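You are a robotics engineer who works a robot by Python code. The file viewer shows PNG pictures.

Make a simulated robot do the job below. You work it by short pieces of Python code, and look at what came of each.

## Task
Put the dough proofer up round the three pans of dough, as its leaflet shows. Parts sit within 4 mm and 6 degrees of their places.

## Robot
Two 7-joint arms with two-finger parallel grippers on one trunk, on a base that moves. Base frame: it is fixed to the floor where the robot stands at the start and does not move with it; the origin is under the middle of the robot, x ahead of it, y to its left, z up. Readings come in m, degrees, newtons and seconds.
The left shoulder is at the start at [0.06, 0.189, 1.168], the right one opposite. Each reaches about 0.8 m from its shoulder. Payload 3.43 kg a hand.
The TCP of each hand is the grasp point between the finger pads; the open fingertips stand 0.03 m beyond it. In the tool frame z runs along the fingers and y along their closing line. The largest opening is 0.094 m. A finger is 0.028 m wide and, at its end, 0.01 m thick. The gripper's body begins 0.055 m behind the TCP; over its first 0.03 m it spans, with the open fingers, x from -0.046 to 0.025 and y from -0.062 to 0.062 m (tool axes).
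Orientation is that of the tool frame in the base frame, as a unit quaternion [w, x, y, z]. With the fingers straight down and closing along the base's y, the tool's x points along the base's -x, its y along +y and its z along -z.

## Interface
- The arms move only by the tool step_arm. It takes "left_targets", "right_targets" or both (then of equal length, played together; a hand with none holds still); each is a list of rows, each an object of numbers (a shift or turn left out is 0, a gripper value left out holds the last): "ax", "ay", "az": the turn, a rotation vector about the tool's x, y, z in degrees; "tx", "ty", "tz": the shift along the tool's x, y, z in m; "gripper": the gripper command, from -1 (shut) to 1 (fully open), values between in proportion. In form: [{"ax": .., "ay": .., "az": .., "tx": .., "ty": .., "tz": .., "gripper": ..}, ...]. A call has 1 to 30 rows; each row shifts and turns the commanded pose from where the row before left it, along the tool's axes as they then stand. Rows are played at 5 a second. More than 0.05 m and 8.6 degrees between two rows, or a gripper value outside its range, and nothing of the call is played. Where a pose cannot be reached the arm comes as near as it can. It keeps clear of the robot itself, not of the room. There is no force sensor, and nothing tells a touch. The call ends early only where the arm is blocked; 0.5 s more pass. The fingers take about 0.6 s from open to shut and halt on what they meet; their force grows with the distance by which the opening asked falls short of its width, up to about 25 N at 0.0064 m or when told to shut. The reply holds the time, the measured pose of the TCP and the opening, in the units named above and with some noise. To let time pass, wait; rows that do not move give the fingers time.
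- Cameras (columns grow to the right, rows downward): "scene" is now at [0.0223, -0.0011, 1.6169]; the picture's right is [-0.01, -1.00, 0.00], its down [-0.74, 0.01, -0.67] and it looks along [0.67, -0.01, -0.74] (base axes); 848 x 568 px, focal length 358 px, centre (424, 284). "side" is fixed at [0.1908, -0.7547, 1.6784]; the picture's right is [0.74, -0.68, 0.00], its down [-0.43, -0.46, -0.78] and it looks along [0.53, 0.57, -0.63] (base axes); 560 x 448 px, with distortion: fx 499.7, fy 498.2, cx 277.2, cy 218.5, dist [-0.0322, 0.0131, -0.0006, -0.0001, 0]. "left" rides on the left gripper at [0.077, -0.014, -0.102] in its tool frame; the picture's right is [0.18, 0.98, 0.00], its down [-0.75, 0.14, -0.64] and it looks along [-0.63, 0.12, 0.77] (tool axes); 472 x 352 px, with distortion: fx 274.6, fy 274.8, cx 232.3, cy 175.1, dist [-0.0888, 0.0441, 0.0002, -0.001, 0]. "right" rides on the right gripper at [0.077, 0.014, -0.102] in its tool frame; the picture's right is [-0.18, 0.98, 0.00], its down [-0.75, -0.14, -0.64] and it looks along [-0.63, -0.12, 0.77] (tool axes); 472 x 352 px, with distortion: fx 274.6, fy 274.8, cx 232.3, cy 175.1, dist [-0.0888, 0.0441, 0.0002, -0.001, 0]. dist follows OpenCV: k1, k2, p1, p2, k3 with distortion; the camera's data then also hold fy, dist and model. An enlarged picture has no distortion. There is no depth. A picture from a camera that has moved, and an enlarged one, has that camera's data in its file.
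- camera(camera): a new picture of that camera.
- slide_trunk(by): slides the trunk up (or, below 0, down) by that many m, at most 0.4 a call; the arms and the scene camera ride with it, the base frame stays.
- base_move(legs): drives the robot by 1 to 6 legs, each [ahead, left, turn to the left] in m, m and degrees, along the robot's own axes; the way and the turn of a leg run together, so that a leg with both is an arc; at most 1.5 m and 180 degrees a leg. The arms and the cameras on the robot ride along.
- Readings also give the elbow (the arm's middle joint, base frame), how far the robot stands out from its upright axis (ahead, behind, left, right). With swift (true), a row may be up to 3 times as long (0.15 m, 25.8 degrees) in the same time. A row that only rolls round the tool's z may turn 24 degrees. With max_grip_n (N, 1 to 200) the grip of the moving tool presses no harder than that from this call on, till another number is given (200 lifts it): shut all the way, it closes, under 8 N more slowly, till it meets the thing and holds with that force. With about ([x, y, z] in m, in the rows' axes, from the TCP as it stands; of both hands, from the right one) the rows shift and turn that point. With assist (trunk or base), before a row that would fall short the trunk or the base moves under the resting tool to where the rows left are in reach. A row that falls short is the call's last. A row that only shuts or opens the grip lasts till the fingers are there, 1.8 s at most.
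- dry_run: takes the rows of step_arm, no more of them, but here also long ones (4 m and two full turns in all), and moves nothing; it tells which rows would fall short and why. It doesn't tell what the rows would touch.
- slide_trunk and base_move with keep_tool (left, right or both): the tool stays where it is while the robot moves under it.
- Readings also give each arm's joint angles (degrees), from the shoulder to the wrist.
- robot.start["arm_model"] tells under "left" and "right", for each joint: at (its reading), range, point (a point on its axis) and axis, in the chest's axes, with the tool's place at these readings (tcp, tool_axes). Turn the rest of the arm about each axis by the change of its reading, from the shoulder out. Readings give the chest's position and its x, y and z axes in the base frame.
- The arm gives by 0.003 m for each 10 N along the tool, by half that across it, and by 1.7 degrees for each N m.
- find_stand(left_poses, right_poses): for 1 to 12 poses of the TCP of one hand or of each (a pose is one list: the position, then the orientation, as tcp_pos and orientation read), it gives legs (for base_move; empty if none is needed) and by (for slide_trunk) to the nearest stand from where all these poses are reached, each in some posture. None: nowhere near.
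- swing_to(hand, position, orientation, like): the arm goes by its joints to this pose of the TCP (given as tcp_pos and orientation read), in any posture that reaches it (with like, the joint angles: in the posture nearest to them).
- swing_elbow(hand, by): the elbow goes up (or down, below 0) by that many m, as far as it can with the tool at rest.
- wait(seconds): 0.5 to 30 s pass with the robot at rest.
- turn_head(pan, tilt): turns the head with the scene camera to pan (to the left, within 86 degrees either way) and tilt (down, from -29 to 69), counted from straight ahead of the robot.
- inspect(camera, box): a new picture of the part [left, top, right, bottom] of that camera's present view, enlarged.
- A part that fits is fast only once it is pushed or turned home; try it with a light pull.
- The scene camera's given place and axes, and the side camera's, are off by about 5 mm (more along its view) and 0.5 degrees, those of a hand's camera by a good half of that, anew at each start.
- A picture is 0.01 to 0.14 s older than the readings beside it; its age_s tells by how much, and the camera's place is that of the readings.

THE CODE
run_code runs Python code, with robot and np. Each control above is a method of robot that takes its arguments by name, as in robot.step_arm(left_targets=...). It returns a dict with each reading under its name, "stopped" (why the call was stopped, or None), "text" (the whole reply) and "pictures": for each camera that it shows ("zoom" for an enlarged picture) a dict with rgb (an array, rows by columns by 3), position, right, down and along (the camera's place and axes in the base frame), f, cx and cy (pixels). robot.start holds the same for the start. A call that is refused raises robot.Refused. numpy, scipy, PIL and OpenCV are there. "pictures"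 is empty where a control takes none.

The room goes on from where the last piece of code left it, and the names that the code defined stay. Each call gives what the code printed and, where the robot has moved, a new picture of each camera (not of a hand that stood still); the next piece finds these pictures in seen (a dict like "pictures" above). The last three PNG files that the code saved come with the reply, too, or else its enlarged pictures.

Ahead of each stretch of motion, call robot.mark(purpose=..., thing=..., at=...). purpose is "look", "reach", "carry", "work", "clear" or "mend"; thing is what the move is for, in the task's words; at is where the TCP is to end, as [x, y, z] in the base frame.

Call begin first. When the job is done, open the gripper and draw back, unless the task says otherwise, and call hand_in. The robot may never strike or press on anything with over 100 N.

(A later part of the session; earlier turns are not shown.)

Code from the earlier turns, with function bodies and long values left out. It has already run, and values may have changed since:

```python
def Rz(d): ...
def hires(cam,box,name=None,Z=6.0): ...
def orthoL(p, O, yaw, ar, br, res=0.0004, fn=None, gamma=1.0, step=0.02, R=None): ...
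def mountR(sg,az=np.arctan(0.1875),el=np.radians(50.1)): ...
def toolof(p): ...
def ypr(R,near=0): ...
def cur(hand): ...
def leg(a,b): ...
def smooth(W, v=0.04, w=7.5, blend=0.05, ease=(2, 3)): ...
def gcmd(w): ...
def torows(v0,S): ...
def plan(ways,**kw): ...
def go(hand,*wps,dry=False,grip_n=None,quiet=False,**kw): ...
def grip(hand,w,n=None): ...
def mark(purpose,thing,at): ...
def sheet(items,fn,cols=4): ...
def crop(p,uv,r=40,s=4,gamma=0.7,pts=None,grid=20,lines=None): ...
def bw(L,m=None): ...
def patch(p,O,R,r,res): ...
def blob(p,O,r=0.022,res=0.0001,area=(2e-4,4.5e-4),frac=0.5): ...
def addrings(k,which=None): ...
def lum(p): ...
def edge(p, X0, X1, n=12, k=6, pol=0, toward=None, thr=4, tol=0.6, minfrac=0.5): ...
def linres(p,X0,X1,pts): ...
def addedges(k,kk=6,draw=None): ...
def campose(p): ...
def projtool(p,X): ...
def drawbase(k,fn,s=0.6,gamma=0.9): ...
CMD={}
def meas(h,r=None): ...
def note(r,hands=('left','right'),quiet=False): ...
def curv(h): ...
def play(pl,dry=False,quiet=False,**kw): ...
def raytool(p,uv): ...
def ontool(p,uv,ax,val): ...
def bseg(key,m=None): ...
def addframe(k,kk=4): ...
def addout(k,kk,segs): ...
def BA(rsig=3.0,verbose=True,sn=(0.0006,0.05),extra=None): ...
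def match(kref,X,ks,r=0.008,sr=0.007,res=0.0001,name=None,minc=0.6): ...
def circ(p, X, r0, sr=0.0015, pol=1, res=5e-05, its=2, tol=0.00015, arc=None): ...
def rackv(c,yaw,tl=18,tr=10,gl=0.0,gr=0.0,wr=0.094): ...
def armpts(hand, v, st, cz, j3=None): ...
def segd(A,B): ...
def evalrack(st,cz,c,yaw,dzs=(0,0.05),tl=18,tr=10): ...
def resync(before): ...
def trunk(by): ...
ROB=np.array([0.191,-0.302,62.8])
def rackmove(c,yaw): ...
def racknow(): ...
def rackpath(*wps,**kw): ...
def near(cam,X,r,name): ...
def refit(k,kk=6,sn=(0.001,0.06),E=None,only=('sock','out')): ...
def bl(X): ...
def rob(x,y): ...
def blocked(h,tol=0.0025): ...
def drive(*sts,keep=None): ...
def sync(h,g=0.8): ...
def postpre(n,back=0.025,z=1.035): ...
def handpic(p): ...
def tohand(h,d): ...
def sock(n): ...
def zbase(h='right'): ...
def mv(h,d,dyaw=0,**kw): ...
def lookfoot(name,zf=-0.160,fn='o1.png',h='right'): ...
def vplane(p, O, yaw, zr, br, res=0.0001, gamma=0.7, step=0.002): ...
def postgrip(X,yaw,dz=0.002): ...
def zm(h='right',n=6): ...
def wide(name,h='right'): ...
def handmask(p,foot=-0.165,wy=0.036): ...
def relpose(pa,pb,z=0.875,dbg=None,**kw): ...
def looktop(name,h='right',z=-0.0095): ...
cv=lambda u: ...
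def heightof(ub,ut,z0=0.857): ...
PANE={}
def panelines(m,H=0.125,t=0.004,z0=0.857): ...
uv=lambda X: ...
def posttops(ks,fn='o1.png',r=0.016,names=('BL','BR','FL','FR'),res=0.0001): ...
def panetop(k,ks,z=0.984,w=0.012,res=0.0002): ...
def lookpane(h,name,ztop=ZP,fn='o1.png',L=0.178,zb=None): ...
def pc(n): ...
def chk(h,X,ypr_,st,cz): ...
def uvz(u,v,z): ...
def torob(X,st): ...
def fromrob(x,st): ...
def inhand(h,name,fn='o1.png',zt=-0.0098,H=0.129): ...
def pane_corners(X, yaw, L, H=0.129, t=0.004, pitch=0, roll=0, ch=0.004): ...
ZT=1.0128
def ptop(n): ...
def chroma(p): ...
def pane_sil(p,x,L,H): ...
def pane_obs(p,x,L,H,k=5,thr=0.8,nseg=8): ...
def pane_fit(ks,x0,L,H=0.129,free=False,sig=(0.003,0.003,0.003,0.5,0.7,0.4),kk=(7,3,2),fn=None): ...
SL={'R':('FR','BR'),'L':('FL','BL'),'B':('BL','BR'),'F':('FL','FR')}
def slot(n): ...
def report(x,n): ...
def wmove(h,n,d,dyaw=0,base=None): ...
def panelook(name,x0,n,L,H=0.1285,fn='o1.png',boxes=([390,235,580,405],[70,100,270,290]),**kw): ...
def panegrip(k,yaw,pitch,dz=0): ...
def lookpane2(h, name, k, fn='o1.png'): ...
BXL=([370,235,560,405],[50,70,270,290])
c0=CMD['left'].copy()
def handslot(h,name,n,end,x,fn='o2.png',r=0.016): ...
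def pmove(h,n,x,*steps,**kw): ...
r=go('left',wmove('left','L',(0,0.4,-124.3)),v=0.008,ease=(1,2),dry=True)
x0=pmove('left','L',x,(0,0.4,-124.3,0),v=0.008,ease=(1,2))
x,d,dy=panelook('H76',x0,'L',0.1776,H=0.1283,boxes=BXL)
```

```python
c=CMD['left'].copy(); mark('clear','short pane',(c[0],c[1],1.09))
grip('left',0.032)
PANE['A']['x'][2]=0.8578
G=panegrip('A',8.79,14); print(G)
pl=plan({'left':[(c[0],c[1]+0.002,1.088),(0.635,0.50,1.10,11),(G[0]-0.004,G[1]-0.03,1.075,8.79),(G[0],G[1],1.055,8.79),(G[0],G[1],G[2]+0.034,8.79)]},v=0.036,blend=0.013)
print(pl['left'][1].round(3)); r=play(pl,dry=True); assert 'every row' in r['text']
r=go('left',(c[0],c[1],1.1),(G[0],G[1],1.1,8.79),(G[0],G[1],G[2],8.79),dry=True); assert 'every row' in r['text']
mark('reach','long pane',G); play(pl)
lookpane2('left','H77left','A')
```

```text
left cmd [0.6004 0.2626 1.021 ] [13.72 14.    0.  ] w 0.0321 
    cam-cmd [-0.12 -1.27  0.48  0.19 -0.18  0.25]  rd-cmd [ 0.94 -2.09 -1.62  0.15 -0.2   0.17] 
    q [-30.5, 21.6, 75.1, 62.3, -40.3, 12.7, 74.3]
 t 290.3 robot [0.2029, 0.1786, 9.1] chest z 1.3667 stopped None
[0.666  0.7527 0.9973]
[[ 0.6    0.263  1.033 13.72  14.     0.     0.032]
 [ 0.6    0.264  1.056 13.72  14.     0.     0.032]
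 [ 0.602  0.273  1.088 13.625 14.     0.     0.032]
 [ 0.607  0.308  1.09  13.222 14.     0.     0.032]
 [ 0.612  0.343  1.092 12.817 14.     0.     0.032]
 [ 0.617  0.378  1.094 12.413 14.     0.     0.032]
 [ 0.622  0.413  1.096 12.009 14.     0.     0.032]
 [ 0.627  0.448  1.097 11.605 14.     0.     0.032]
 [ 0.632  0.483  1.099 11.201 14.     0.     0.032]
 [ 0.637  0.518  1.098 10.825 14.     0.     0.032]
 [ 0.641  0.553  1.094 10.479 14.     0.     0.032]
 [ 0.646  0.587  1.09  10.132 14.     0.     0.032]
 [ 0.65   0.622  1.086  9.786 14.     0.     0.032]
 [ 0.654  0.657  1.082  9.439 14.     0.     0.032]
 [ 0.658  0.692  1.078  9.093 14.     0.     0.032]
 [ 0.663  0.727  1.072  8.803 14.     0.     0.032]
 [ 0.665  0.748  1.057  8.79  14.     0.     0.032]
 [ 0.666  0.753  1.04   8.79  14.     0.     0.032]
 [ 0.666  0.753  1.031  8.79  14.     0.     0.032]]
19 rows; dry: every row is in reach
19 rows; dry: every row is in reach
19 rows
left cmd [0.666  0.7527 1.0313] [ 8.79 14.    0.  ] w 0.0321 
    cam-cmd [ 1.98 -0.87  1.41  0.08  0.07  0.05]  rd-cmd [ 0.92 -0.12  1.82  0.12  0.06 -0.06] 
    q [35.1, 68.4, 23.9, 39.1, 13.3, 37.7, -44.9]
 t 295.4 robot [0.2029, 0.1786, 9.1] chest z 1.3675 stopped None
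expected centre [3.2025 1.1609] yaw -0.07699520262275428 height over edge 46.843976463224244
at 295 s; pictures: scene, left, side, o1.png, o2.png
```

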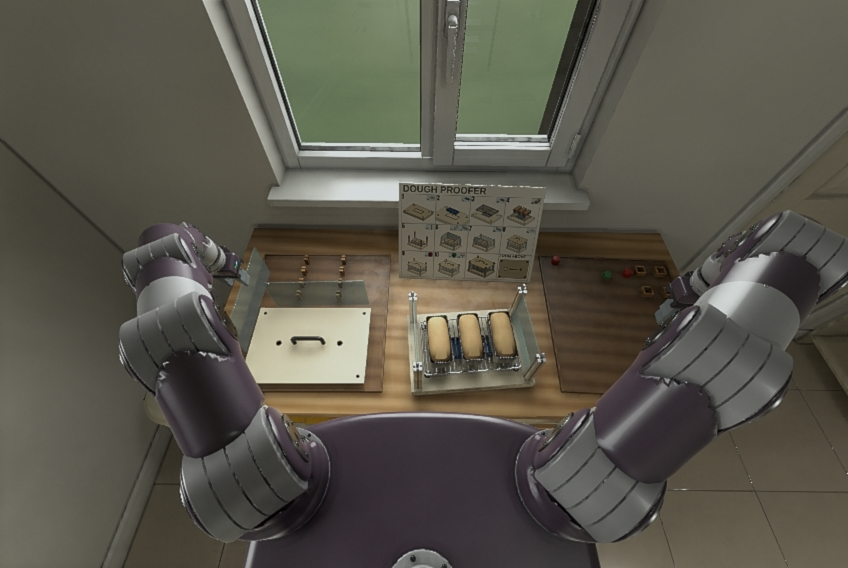

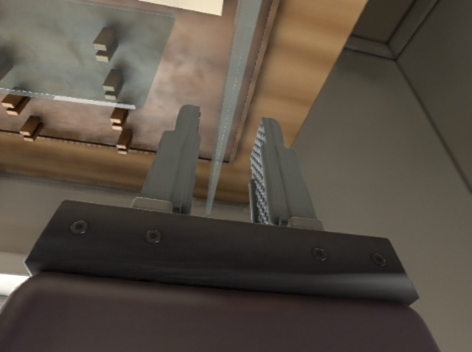

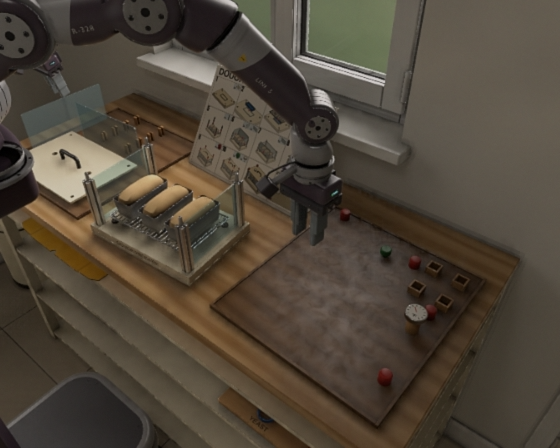

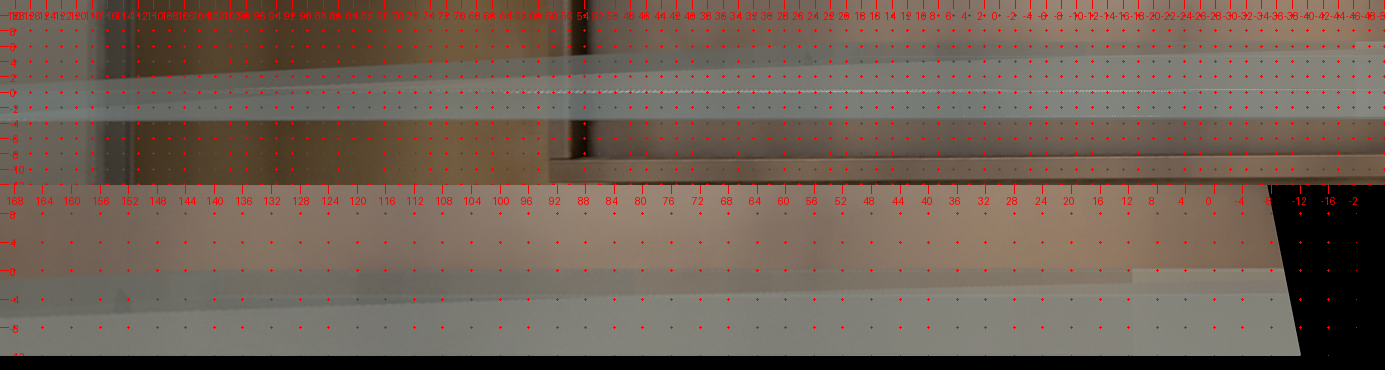

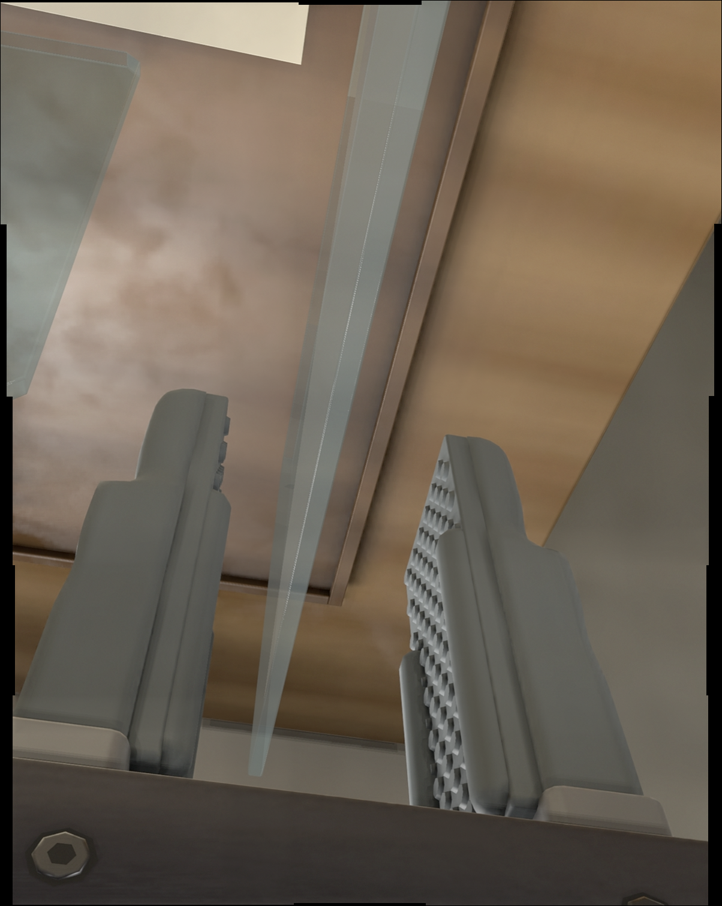

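```python
go('left',mv('left',(-0.7,1.5,-15),0.13),mv('left',(-0.7,1.5,-34.5),0.13),v=0.012,blend=0.004)
lookpane2('left','H78left','A')
hires('scene',[390,270,560,405],'H78scene'); hires('side',[70,130,270,290],'H78side'); refit('H78scene'); refit('H78side')
posttops(['H78scene','H78side'],'o2.png')
```

```text
6 rows
left cmd [0.6651 0.7541 0.9968] [ 8.92 14.    0.  ] w 0.0321 
    cam-cmd [ 0.95 -0.57  1.67 -0.08  0.   -0.04]  rd-cmd [ 0.84 -1.5  -0.18 -0.02 -0.07 -0.05] 
    q [35.2, 75.6, 21.6, 34.8, 13.5, 37.2, -45.3]
 t 296.9 robot [0.2029, 0.1786, 9.1] chest z 1.3675 stopped None
expected centre [ 4.8732 -0.795 ] yaw -0.04633333054678701 height over edge 11.471776372329213
H78scene 11 edges; dn [-0.07  0.05  0.34] [-0.024  0.022 -0.025] med px 0.14
H78side 6 edges; dn [-0.39  0.05 -0.13] [ 0.031  0.037 -0.044] med px 0.07
at 297 s; pictures: scene, left, side, o1.png, o2.png
```

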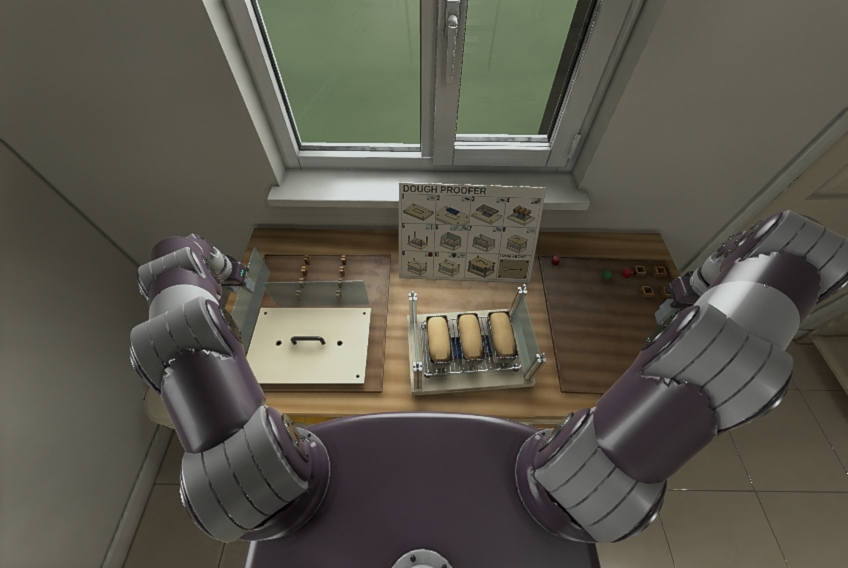

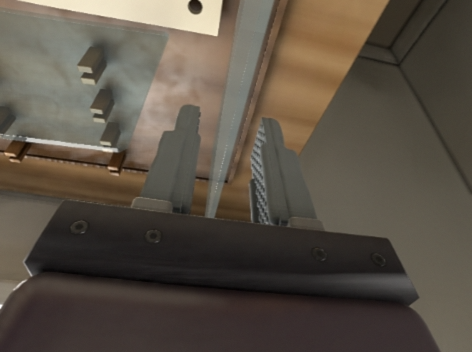

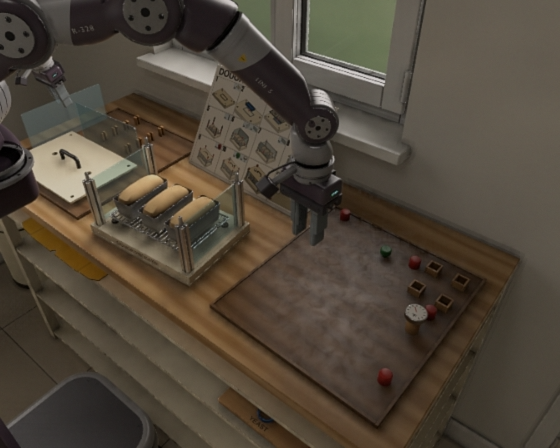

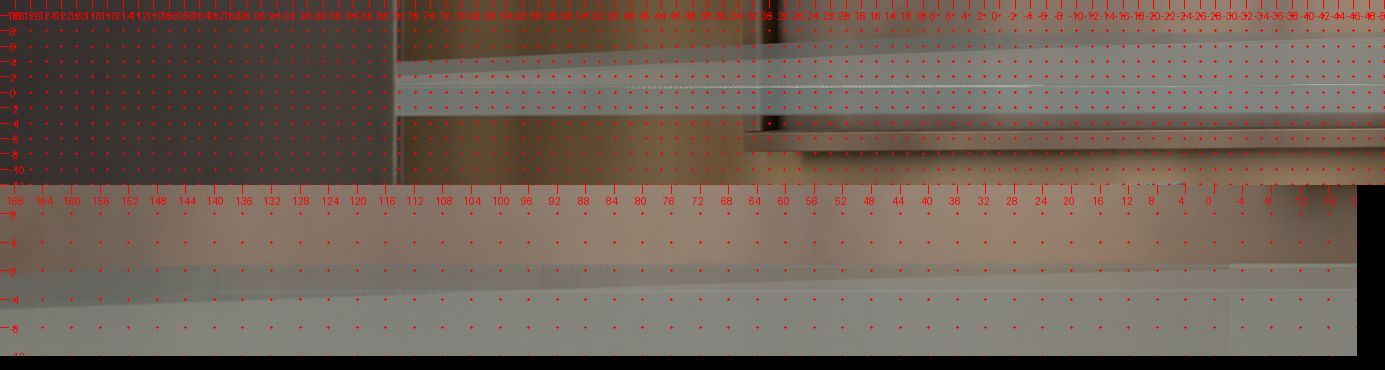

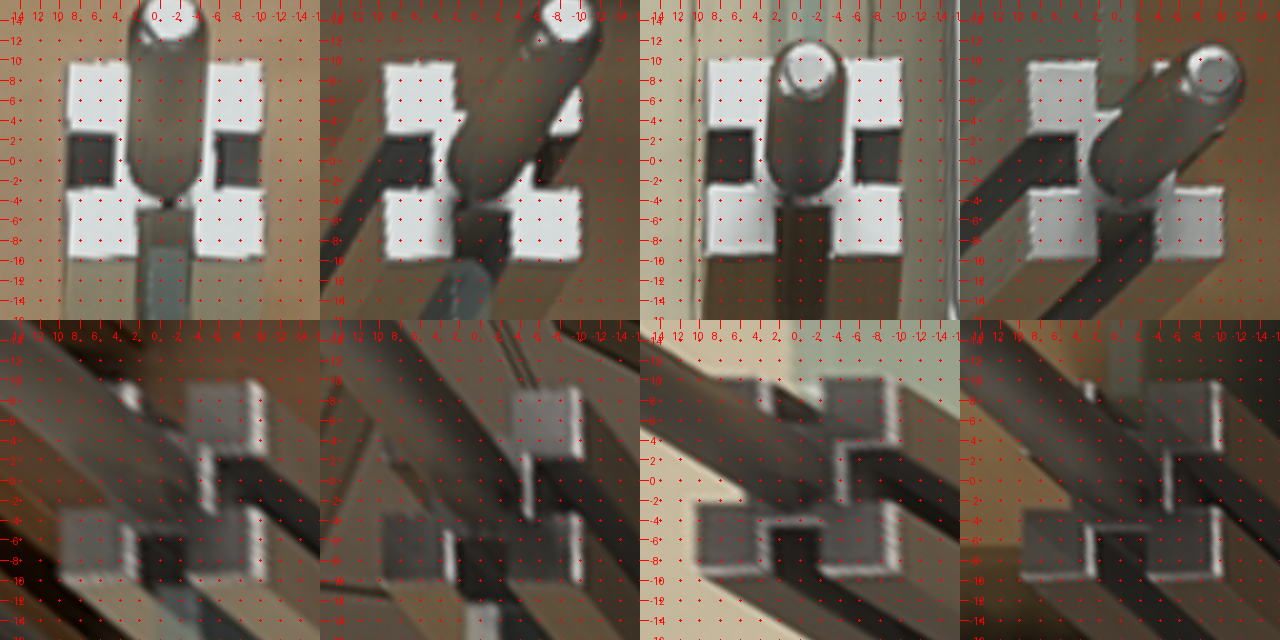

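```python
grip('left',0,n=25)
c=CMD['left'].copy(); sc,sy,_=slot('B'); T=sc-Rz(sy)@np.array([0.005,0,0]); print(sc,sy)
pl=plan({'left':[(c[0],c[1],1.145),(0.665,0.62,1.19,-18),(0.69,0.36,1.195,-66),(T[0]-0.008,T[1]+0.035,1.194,sy),(T[0],T[1],1.192,sy),(T[0],T[1],1.183)]},v=0.03,w=6,blend=0.016)
print(pl['left'][1].round(3)); r=play(pl,dry=True)
for row in pl['left'][1][::3]: print(row[:4].round(3),chk('left',row[:3],row[3:5],ROB,1.3675))
```

```text
left cmd [0.6651 0.7541 0.9968] [ 8.92 14.    0.  ] w 0.0034 
    cam-cmd [ 1.16 -0.37  1.59 -0.08 -0.05  0.02]  rd-cmd [ 1.04 -1.4  -0.18 -0.02 -0.07 -0.05] 
    q [35.2, 75.8, 21.4, 34.7, 13.3, 37.3, -45.1]
 t 297.5 robot [0.2029, 0.1786, 9.1] chest z 1.3675 stopped None
[0.7303 0.1431 1.0128] -76.60948515983613
[[  0.665   0.754   1.006   8.92   14.      0.      0.   ]
 [  0.665   0.754   1.026   8.92   14.      0.      0.   ]
 [  0.665   0.754   1.055   8.92   14.      0.      0.   ]
 [  0.665   0.754   1.084   8.92   14.      0.      0.   ]
 [  0.665   0.754   1.113   8.92   14.      0.      0.   ]
 [  0.665   0.751   1.141   8.292  14.      0.      0.   ]
 [  0.665   0.726   1.154   3.252  14.      0.      0.   ]
 [  0.665   0.698   1.164  -2.27   14.      0.      0.   ]
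 [  0.665   0.671   1.173  -7.791  14.      0.      0.   ]
 [  0.665   0.643   1.182 -13.313  14.      0.      0.   ]
 [  0.666   0.615   1.189 -18.827  14.      0.      0.   ]
 [  0.668   0.586   1.191 -24.185  14.      0.      0.   ]
 [  0.671   0.558   1.191 -29.516  14.      0.      0.   ]
 [  0.674   0.529   1.192 -34.846  14.      0.      0.   ]
 [  0.677   0.5     1.192 -40.177  14.      0.      0.   ]
 [  0.679   0.471   1.193 -45.507  14.      0.      0.   ]
 [  0.682   0.442   1.193 -50.837  14.      0.      0.   ]
 [  0.685   0.413   1.194 -56.168  14.      0.      0.   ]
 [  0.688   0.384   1.195 -61.498  14.      0.      0.   ]
 [  0.691   0.356   1.195 -66.009  14.      0.      0.   ]
 [  0.696   0.327   1.195 -67.979  14.      0.      0.   ]
 [  0.701   0.298   1.195 -69.691  14.      0.      0.   ]
 [  0.706   0.27    1.194 -71.403  14.      0.      0.   ]
 [  0.711   0.241   1.194 -73.115  14.      0.      0.   ]
 [  0.716   0.213   1.194 -74.827  14.      0.      0.   ]
 [  0.721   0.184   1.194 -76.337  14.      0.      0.   ]
 [  0.726   0.163   1.193 -76.609  14.      0.      0.   ]
 [  0.729   0.149   1.19  -76.609  14.      0.      0.   ]
 [  0.729   0.148   1.183 -76.609  14.      0.      0.   ]]
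29 rows; dry: every row is in reach
[0.665 0.754 1.006 8.92 ]  0.0 [36, 78, 10, 47, 14, 35, -47]
[0.665 0.754 1.084 8.92 ]  0.0 [36, 65, 11, 55, 13, 38, -45]
[0.665 0.726 1.154 3.252]  0.0 [34, 52, 13, 64, 14, 40, -49]
[  0.665   0.643   1.182 -13.313]  0.0 [27, 40, 18, 77, 17, 38, -63]
[  0.671   0.558   1.191 -29.516]  0.0 [19, 33, 21, 84, 20, 36, -73]
[  0.679   0.471   1.193 -45.507]  0.0 [9, 30, 22, 87, 21, 36, -80]
[  0.688   0.384   1.195 -61.498]  0.0 [-2, 31, 22, 87, 22, 38, -85]
[  0.701   0.298   1.195 -69.691]  0.0 [-13, 34, 20, 83, 20, 39, -81]
[  0.716   0.213   1.194 -74.827]  0.0 [-23, 41, 16, 75, 18, 43, -74]
[  0.729   0.149   1.19  -76.609]  0.0 [-29, 49, 12, 66, 16, 47, -67]
at 298 s; pictures: scene, left, side
```

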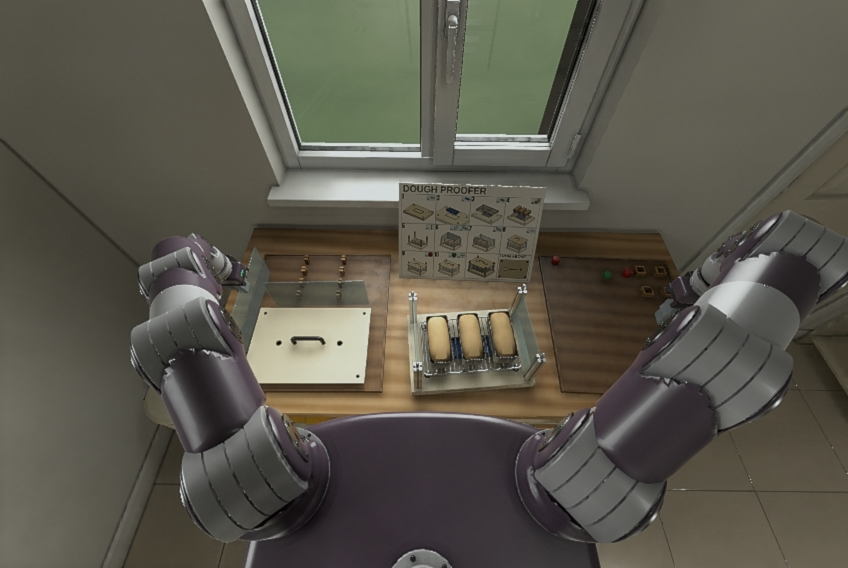

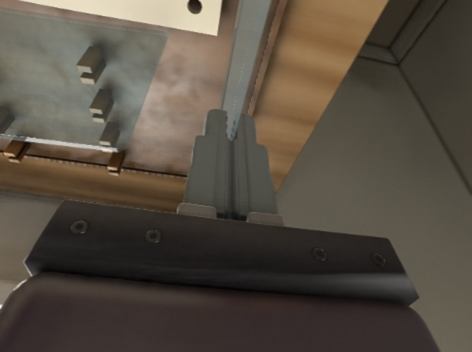

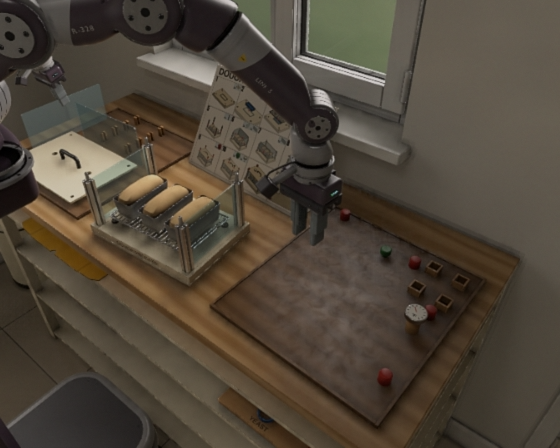

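```python
mark('carry','long pane',(T[0],T[1],1.022))
play(pl)
a,b=meas('left'); Tm=(a+b)/2; x0=np.r_[Tm[:3]+Rz(Tm[3])@np.array([0.005,0,-0.140]),Tm[3],0,0]
BXB=([385,205,560,405],[70,60,280,290])
x,d,dy=panelook('H79',x0,'B',0.2776,H=0.1285,boxes=BXB,free=True)
```

```text
29 rows
left cmd [0.7292 0.1479 1.183 ] [-76.61  14.     0.  ] w 0.0034 
    cam-cmd [ 0.31 -1.21  0.33 -0.23 -0.04  0.16]  rd-cmd [-0.29 -2.54  0.8  -0.17 -0.14  0.28] 
    q [-29.4, 42.7, 27.0, 54.3, 15.3, 48.8, -65.6]
 t 304.3 robot [0.2029, 0.1786, 9.1] chest z 1.3676 stopped None
H79scene 11 edges; dn [-0.06  0.02  0.3 ] [-0.021  0.019 -0.03 ] med px 0.13
H79side 6 edges; dn [-0.51  0.01 -0.21] [ 0.043  0.043 -0.059] med px 0.15
pane fit: n 62 med px 0.08 sd [0.11 0.06 0.14 0.03 0.04 0.09 0.08 0.22] L,H [277.79 128.61]
pane - slot: along 0.30, left -0.30, up 30.48 mm; yaw -0.302 pitch -0.09 roll 0.13; gap 279.8
at 304 s; pictures: scene, left, side, o1.png
```

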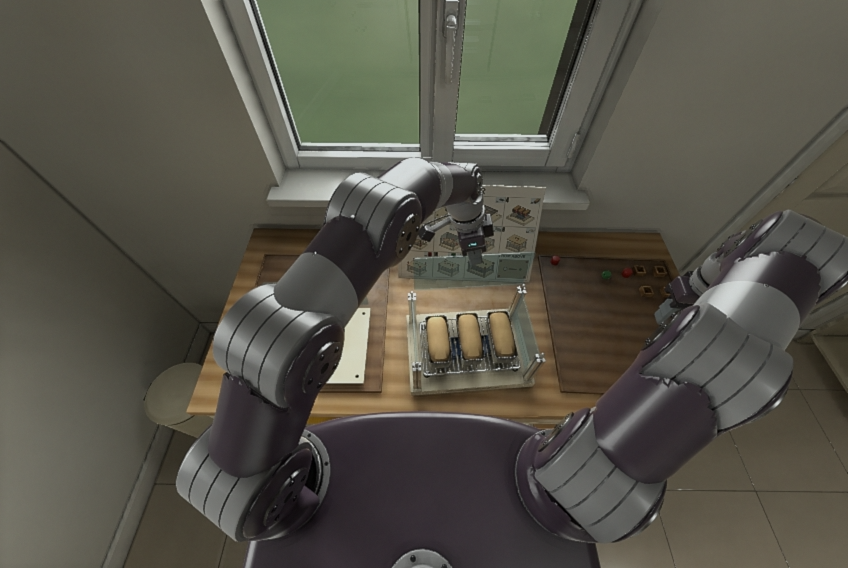

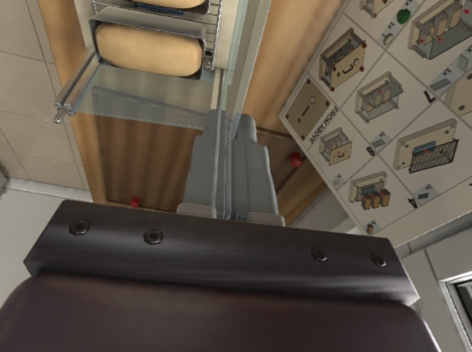

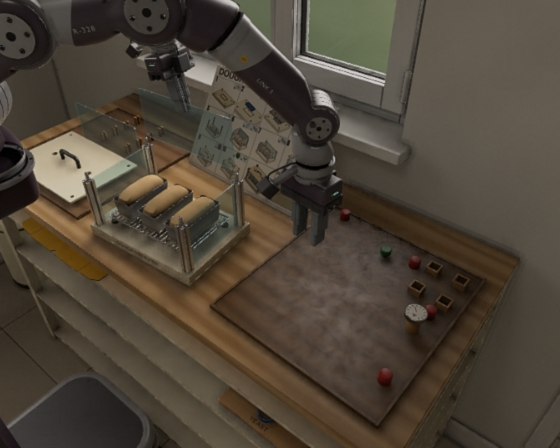

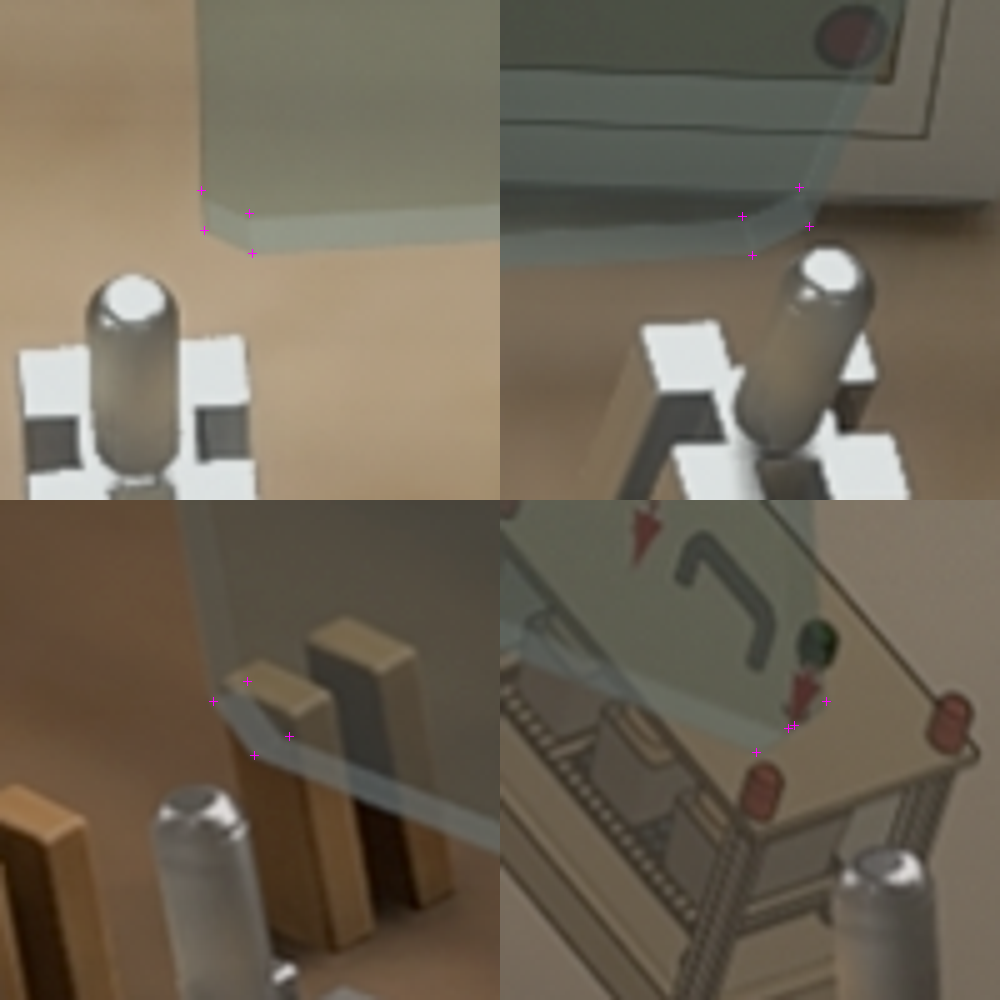

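```python
x0=pmove('left','B',x,(-0.3,0.3,-8,0.3),(-0.3,0.3,-27.5,0.3),v=0.008,blend=0.002)
x,d,dy=panelook('H80',x0,'B',0.2778,H=0.1286,boxes=BXB)
if abs(d[1])+abs(np.radians(dy))*137<0.6 and abs(d[0])<1.2:
    x0=pmove('left','B',x,(-d[0]*0.7,-d[1]*0.7,-d[2]-6,0),v=0.003,ease=(0,0))
    x,d,dy=panelook('H81',x0,'B',0.2778,H=0.1286,boxes=BXB)
```

```text
6 rows
left cmd [0.7294 0.1483 1.1555] [-76.31  14.     0.  ] w 0.0034 
    cam-cmd [-0.1  -1.41  0.45  0.17 -0.18 -0.01]  rd-cmd [ 1.39 -2.1  -0.1   0.13 -0.07  0.11] 
    q [-29.3, 45.7, 27.7, 53.3, 15.8, 46.4, -66.0]
 t 305.8 robot [0.2029, 0.1786, 9.1] chest z 1.3675 stopped None
H80scene 11 edges; dn [-0.12 -0.01  0.35] [-0.022  0.019 -0.028] med px 0.13
H80side 6 edges; dn [-0.52  0.01 -0.21] [ 0.044  0.044 -0.061] med px 0.16
pane fit: n 61 med px 0.08 sd [0.08 0.06 0.08 0.03 0.04 0.05 0.01 0.01] L,H [277.8 128.6]
pane - slot: along -0.07, left 0.93, up 4.27 mm; yaw 0.220 pitch -0.18 roll 0.03; gap 279.8
at 306 s; pictures: scene, left, side, o1.png
```

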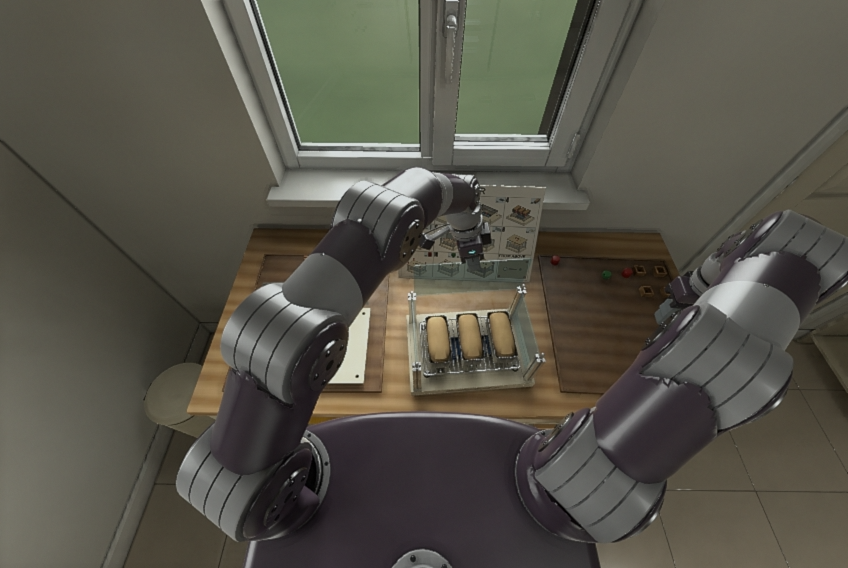

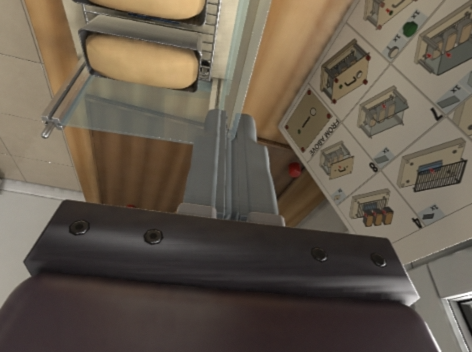

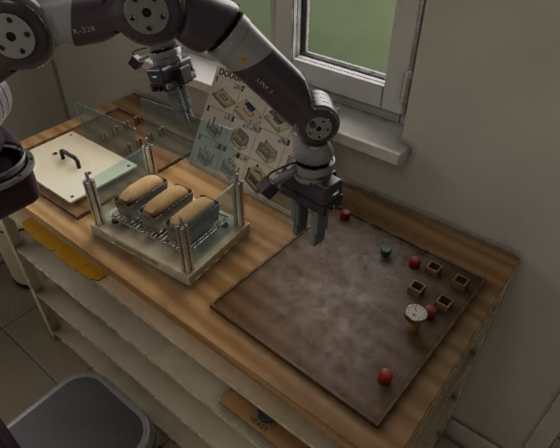

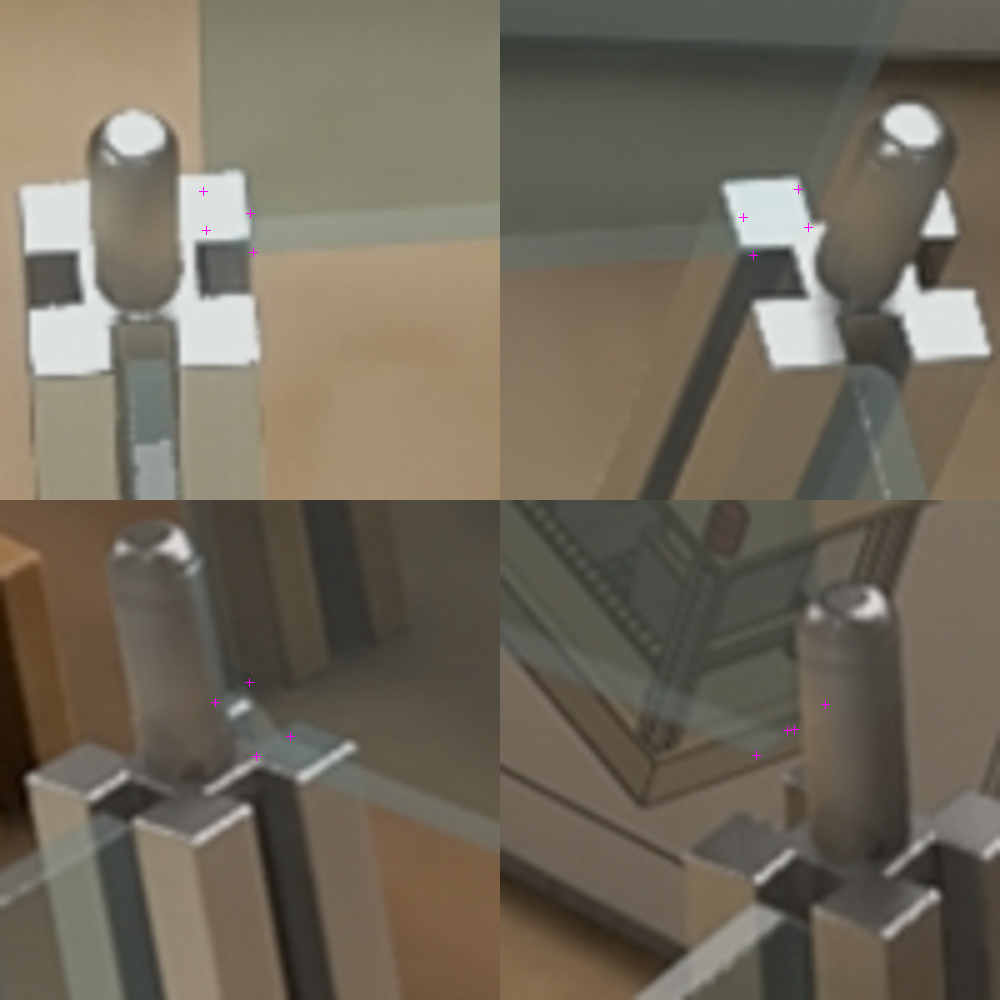

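```python
x0=pmove('left','B',x,(0.07,-0.85,-2.2,-0.18),v=0.002,ease=(0,0))
x,d,dy=panelook('H81',x0,'B',0.2778,H=0.1286,boxes=BXB)
if abs(d[1])+abs(np.radians(dy))*137<0.65 and abs(d[0])<1.2:
    x0=pmove('left','B',x,(-d[0]*0.7,-d[1]*0.7,-d[2]-6,0),v=0.003,ease=(0,0))
    x,d,dy=panelook('H82',x0,'B',0.2778,H=0.1286,boxes=BXB)
```

```text
2 rows
left cmd [0.7286 0.148  1.1533] [-76.49  14.     0.  ] w 0.0034 
    cam-cmd [ 0.79 -3.03  1.89  0.26 -0.11  0.11]  rd-cmd [-0.1  -2.63  1.4   0.33 -0.09 -0.05] 
    q [-29.4, 46.0, 27.7, 53.1, 15.8, 46.2, -66.0]
 t 306.5 robot [0.2029, 0.1786, 9.1] chest z 1.3675 stopped None
H81scene 11 edges; dn [-0.08  0.04  0.35] [-0.018  0.019 -0.031] med px 0.13
H81side 6 edges; dn [-0.52  0.01 -0.21] [ 0.044  0.043 -0.06 ] med px 0.15
pane fit: n 61 med px 0.15 sd [0.1  0.08 0.09 0.03 0.04 0.06 0.01 0.01] L,H [277.8 128.6]
pane - slot: along 0.22, left 0.40, up 1.52 mm; yaw 0.193 pitch -0.24 roll -0.05; gap 279.8
at 307 s; pictures: scene, side, o1.png
```

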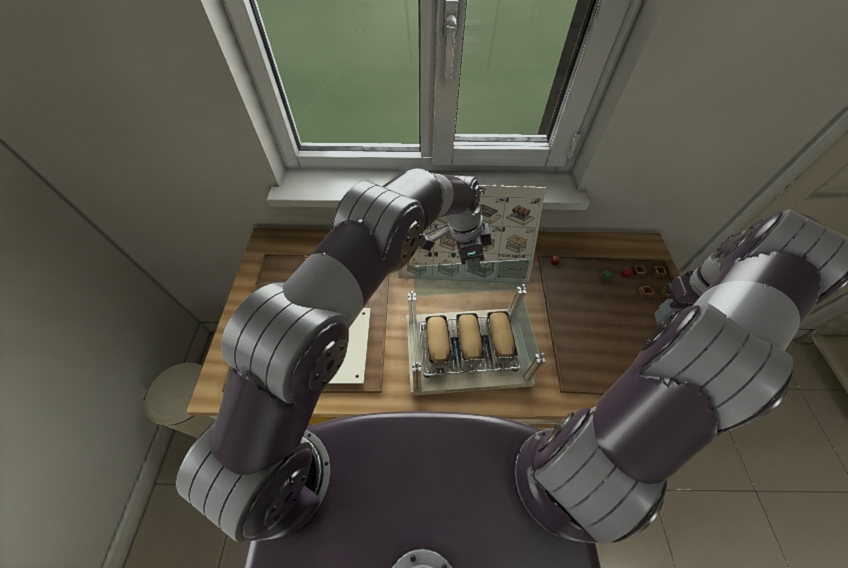

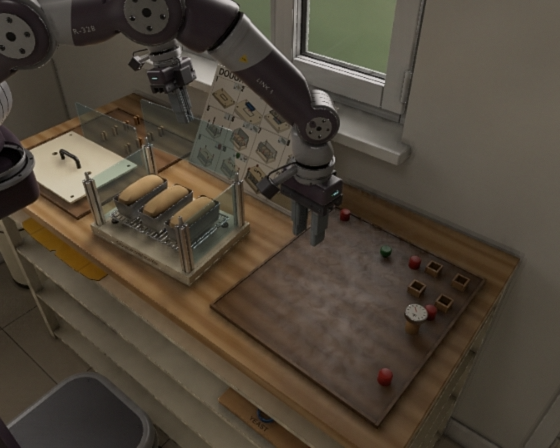

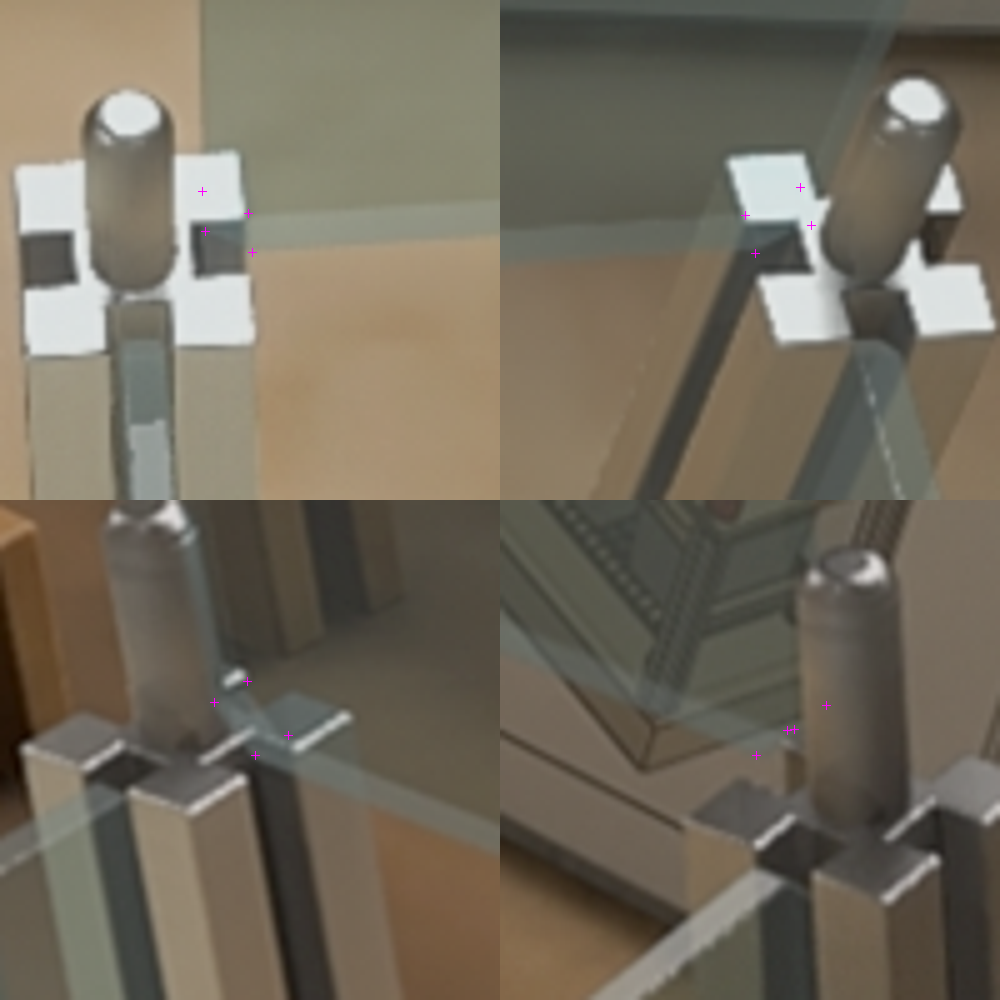

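```python
x0=pmove('left','B',x,(-0.1,-0.45,-0.8,-0.15),(-0.1,-0.45,-7.5,-0.15),v=0.002,blend=0.0005,ease=(0,0))
x,d,dy=panelook('H82',x0,'B',0.2778,H=0.1286,boxes=BXB)
```

```text
4 rows
left cmd [0.7281 0.148  1.1458] [-76.64  14.     0.  ] w 0.0034 
    cam-cmd [ 0.43 -1.81  0.87 -0.06 -0.23  0.03]  rd-cmd [ 0.26 -2.03  0.7  -0.18 -0.28 -0.11] 
    q [-29.4, 46.8, 28.0, 52.8, 16.0, 45.7, -66.7]
 t 307.7 robot [0.2029, 0.1786, 9.1] chest z 1.3675 stopped None
H82scene 10 edges; dn [-0.12 -0.05  0.22] [-0.015  0.019 -0.015] med px 0.12
H82side 6 edges; dn [-0.51  0.02 -0.21] [ 0.043  0.043 -0.059] med px 0.14
pane fit: n 61 med px 0.1 sd [0.08 0.07 0.09 0.03 0.04 0.05 0.01 0.01] L,H [277.8 128.6]
pane - slot: along -0.41, left -1.00, up -6.39 mm; yaw -0.281 pitch -0.32 roll -0.11; gap 279.8
at 308 s; pictures: scene, left, side, o1.png
```

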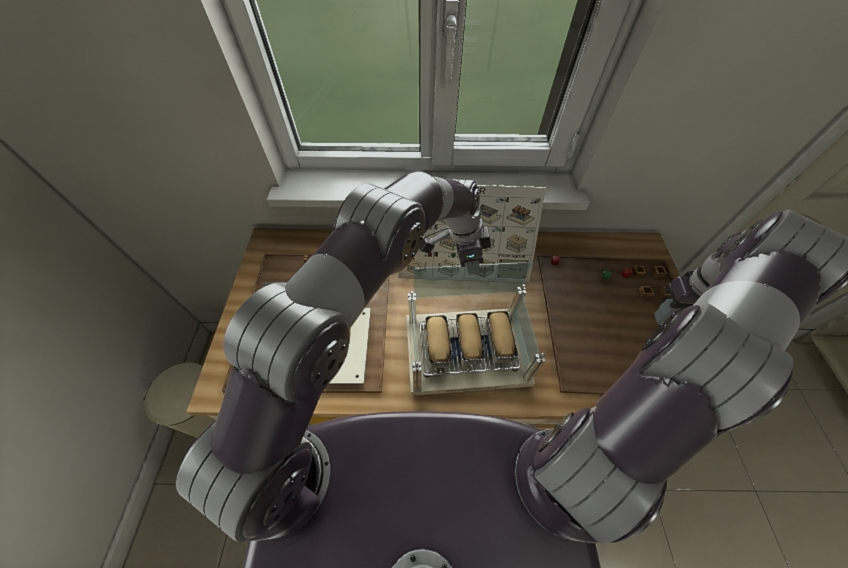

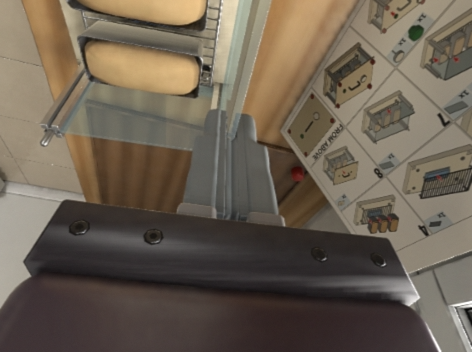

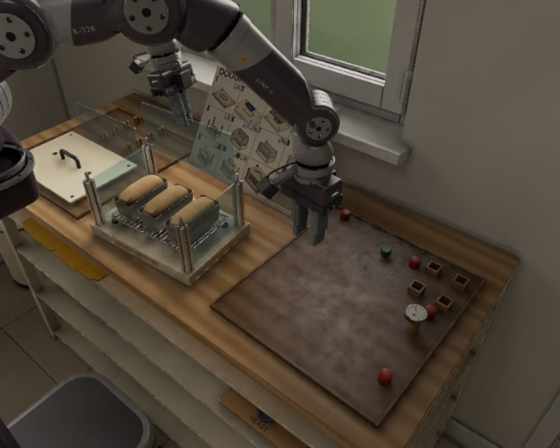

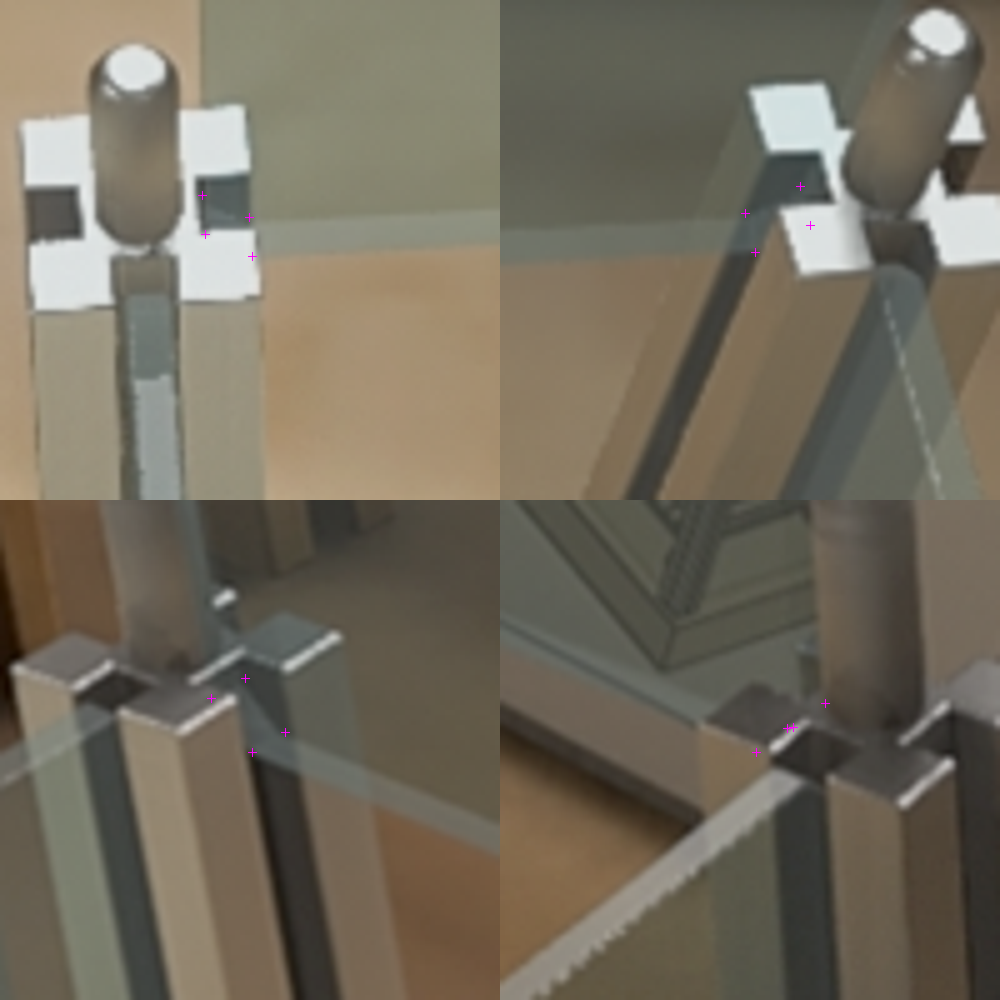

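```python
c0=CMD['left'].copy()
w1=wmove('left','B',(0,0.7,-20),0.1)+(14.15,); w2=wmove('left','B',(-0.2,0.7,-124.5),0.1)+(14.2,)
r=go('left',w1,w2,v=0.011,blend=0.001,ease=(1,3),dry=True); assert 'every row' in r['text']
go('left',w1,w2,v=0.011,blend=0.001,ease=(1,3))
x0=x[:6].copy(); x0[:4]+=CMD['left'][:4]-c0[:4]; x0[2]=0.883
x,d,dy=panelook('H83',x0,'B',0.2778,H=0.1286,boxes=BXB)
```

```text
14 rows; dry: every row is in reach
14 rows
left cmd [0.7288 0.1484 1.0213] [-76.54  14.2    0.  ] w 0.0034 
    cam-cmd [ 1.1  -0.96  2.69 -0.13 -0.17 -0.1 ]  rd-cmd [ 2.83 -2.28  1.7  -0.02 -0.15 -0.18] 
    q [-29.1, 65.0, 27.6, 43.1, 19.3, 38.1, -71.0]
 t 310.8 robot [0.2029, 0.1786, 9.1] chest z 1.3676 stopped None
H83scene 11 edges; dn [0.02 0.01 0.22] [-0.024  0.02  -0.031] med px 0.13
H83side 6 edges; dn [-0.49  0.02 -0.2 ] [ 0.042  0.042 -0.056] med px 0.16
pane fit: n 35 med px 0.15 sd [0.17 0.1  0.26 0.07 0.09 0.08 0.01 0.01] L,H [277.8 128.6]
pane - slot: along -2.91, left 1.00, up -129.87 mm; yaw 0.080 pitch -0.16 roll -0.17; gap 279.8
at 311 s; pictures: scene, left, side, o1.png
```

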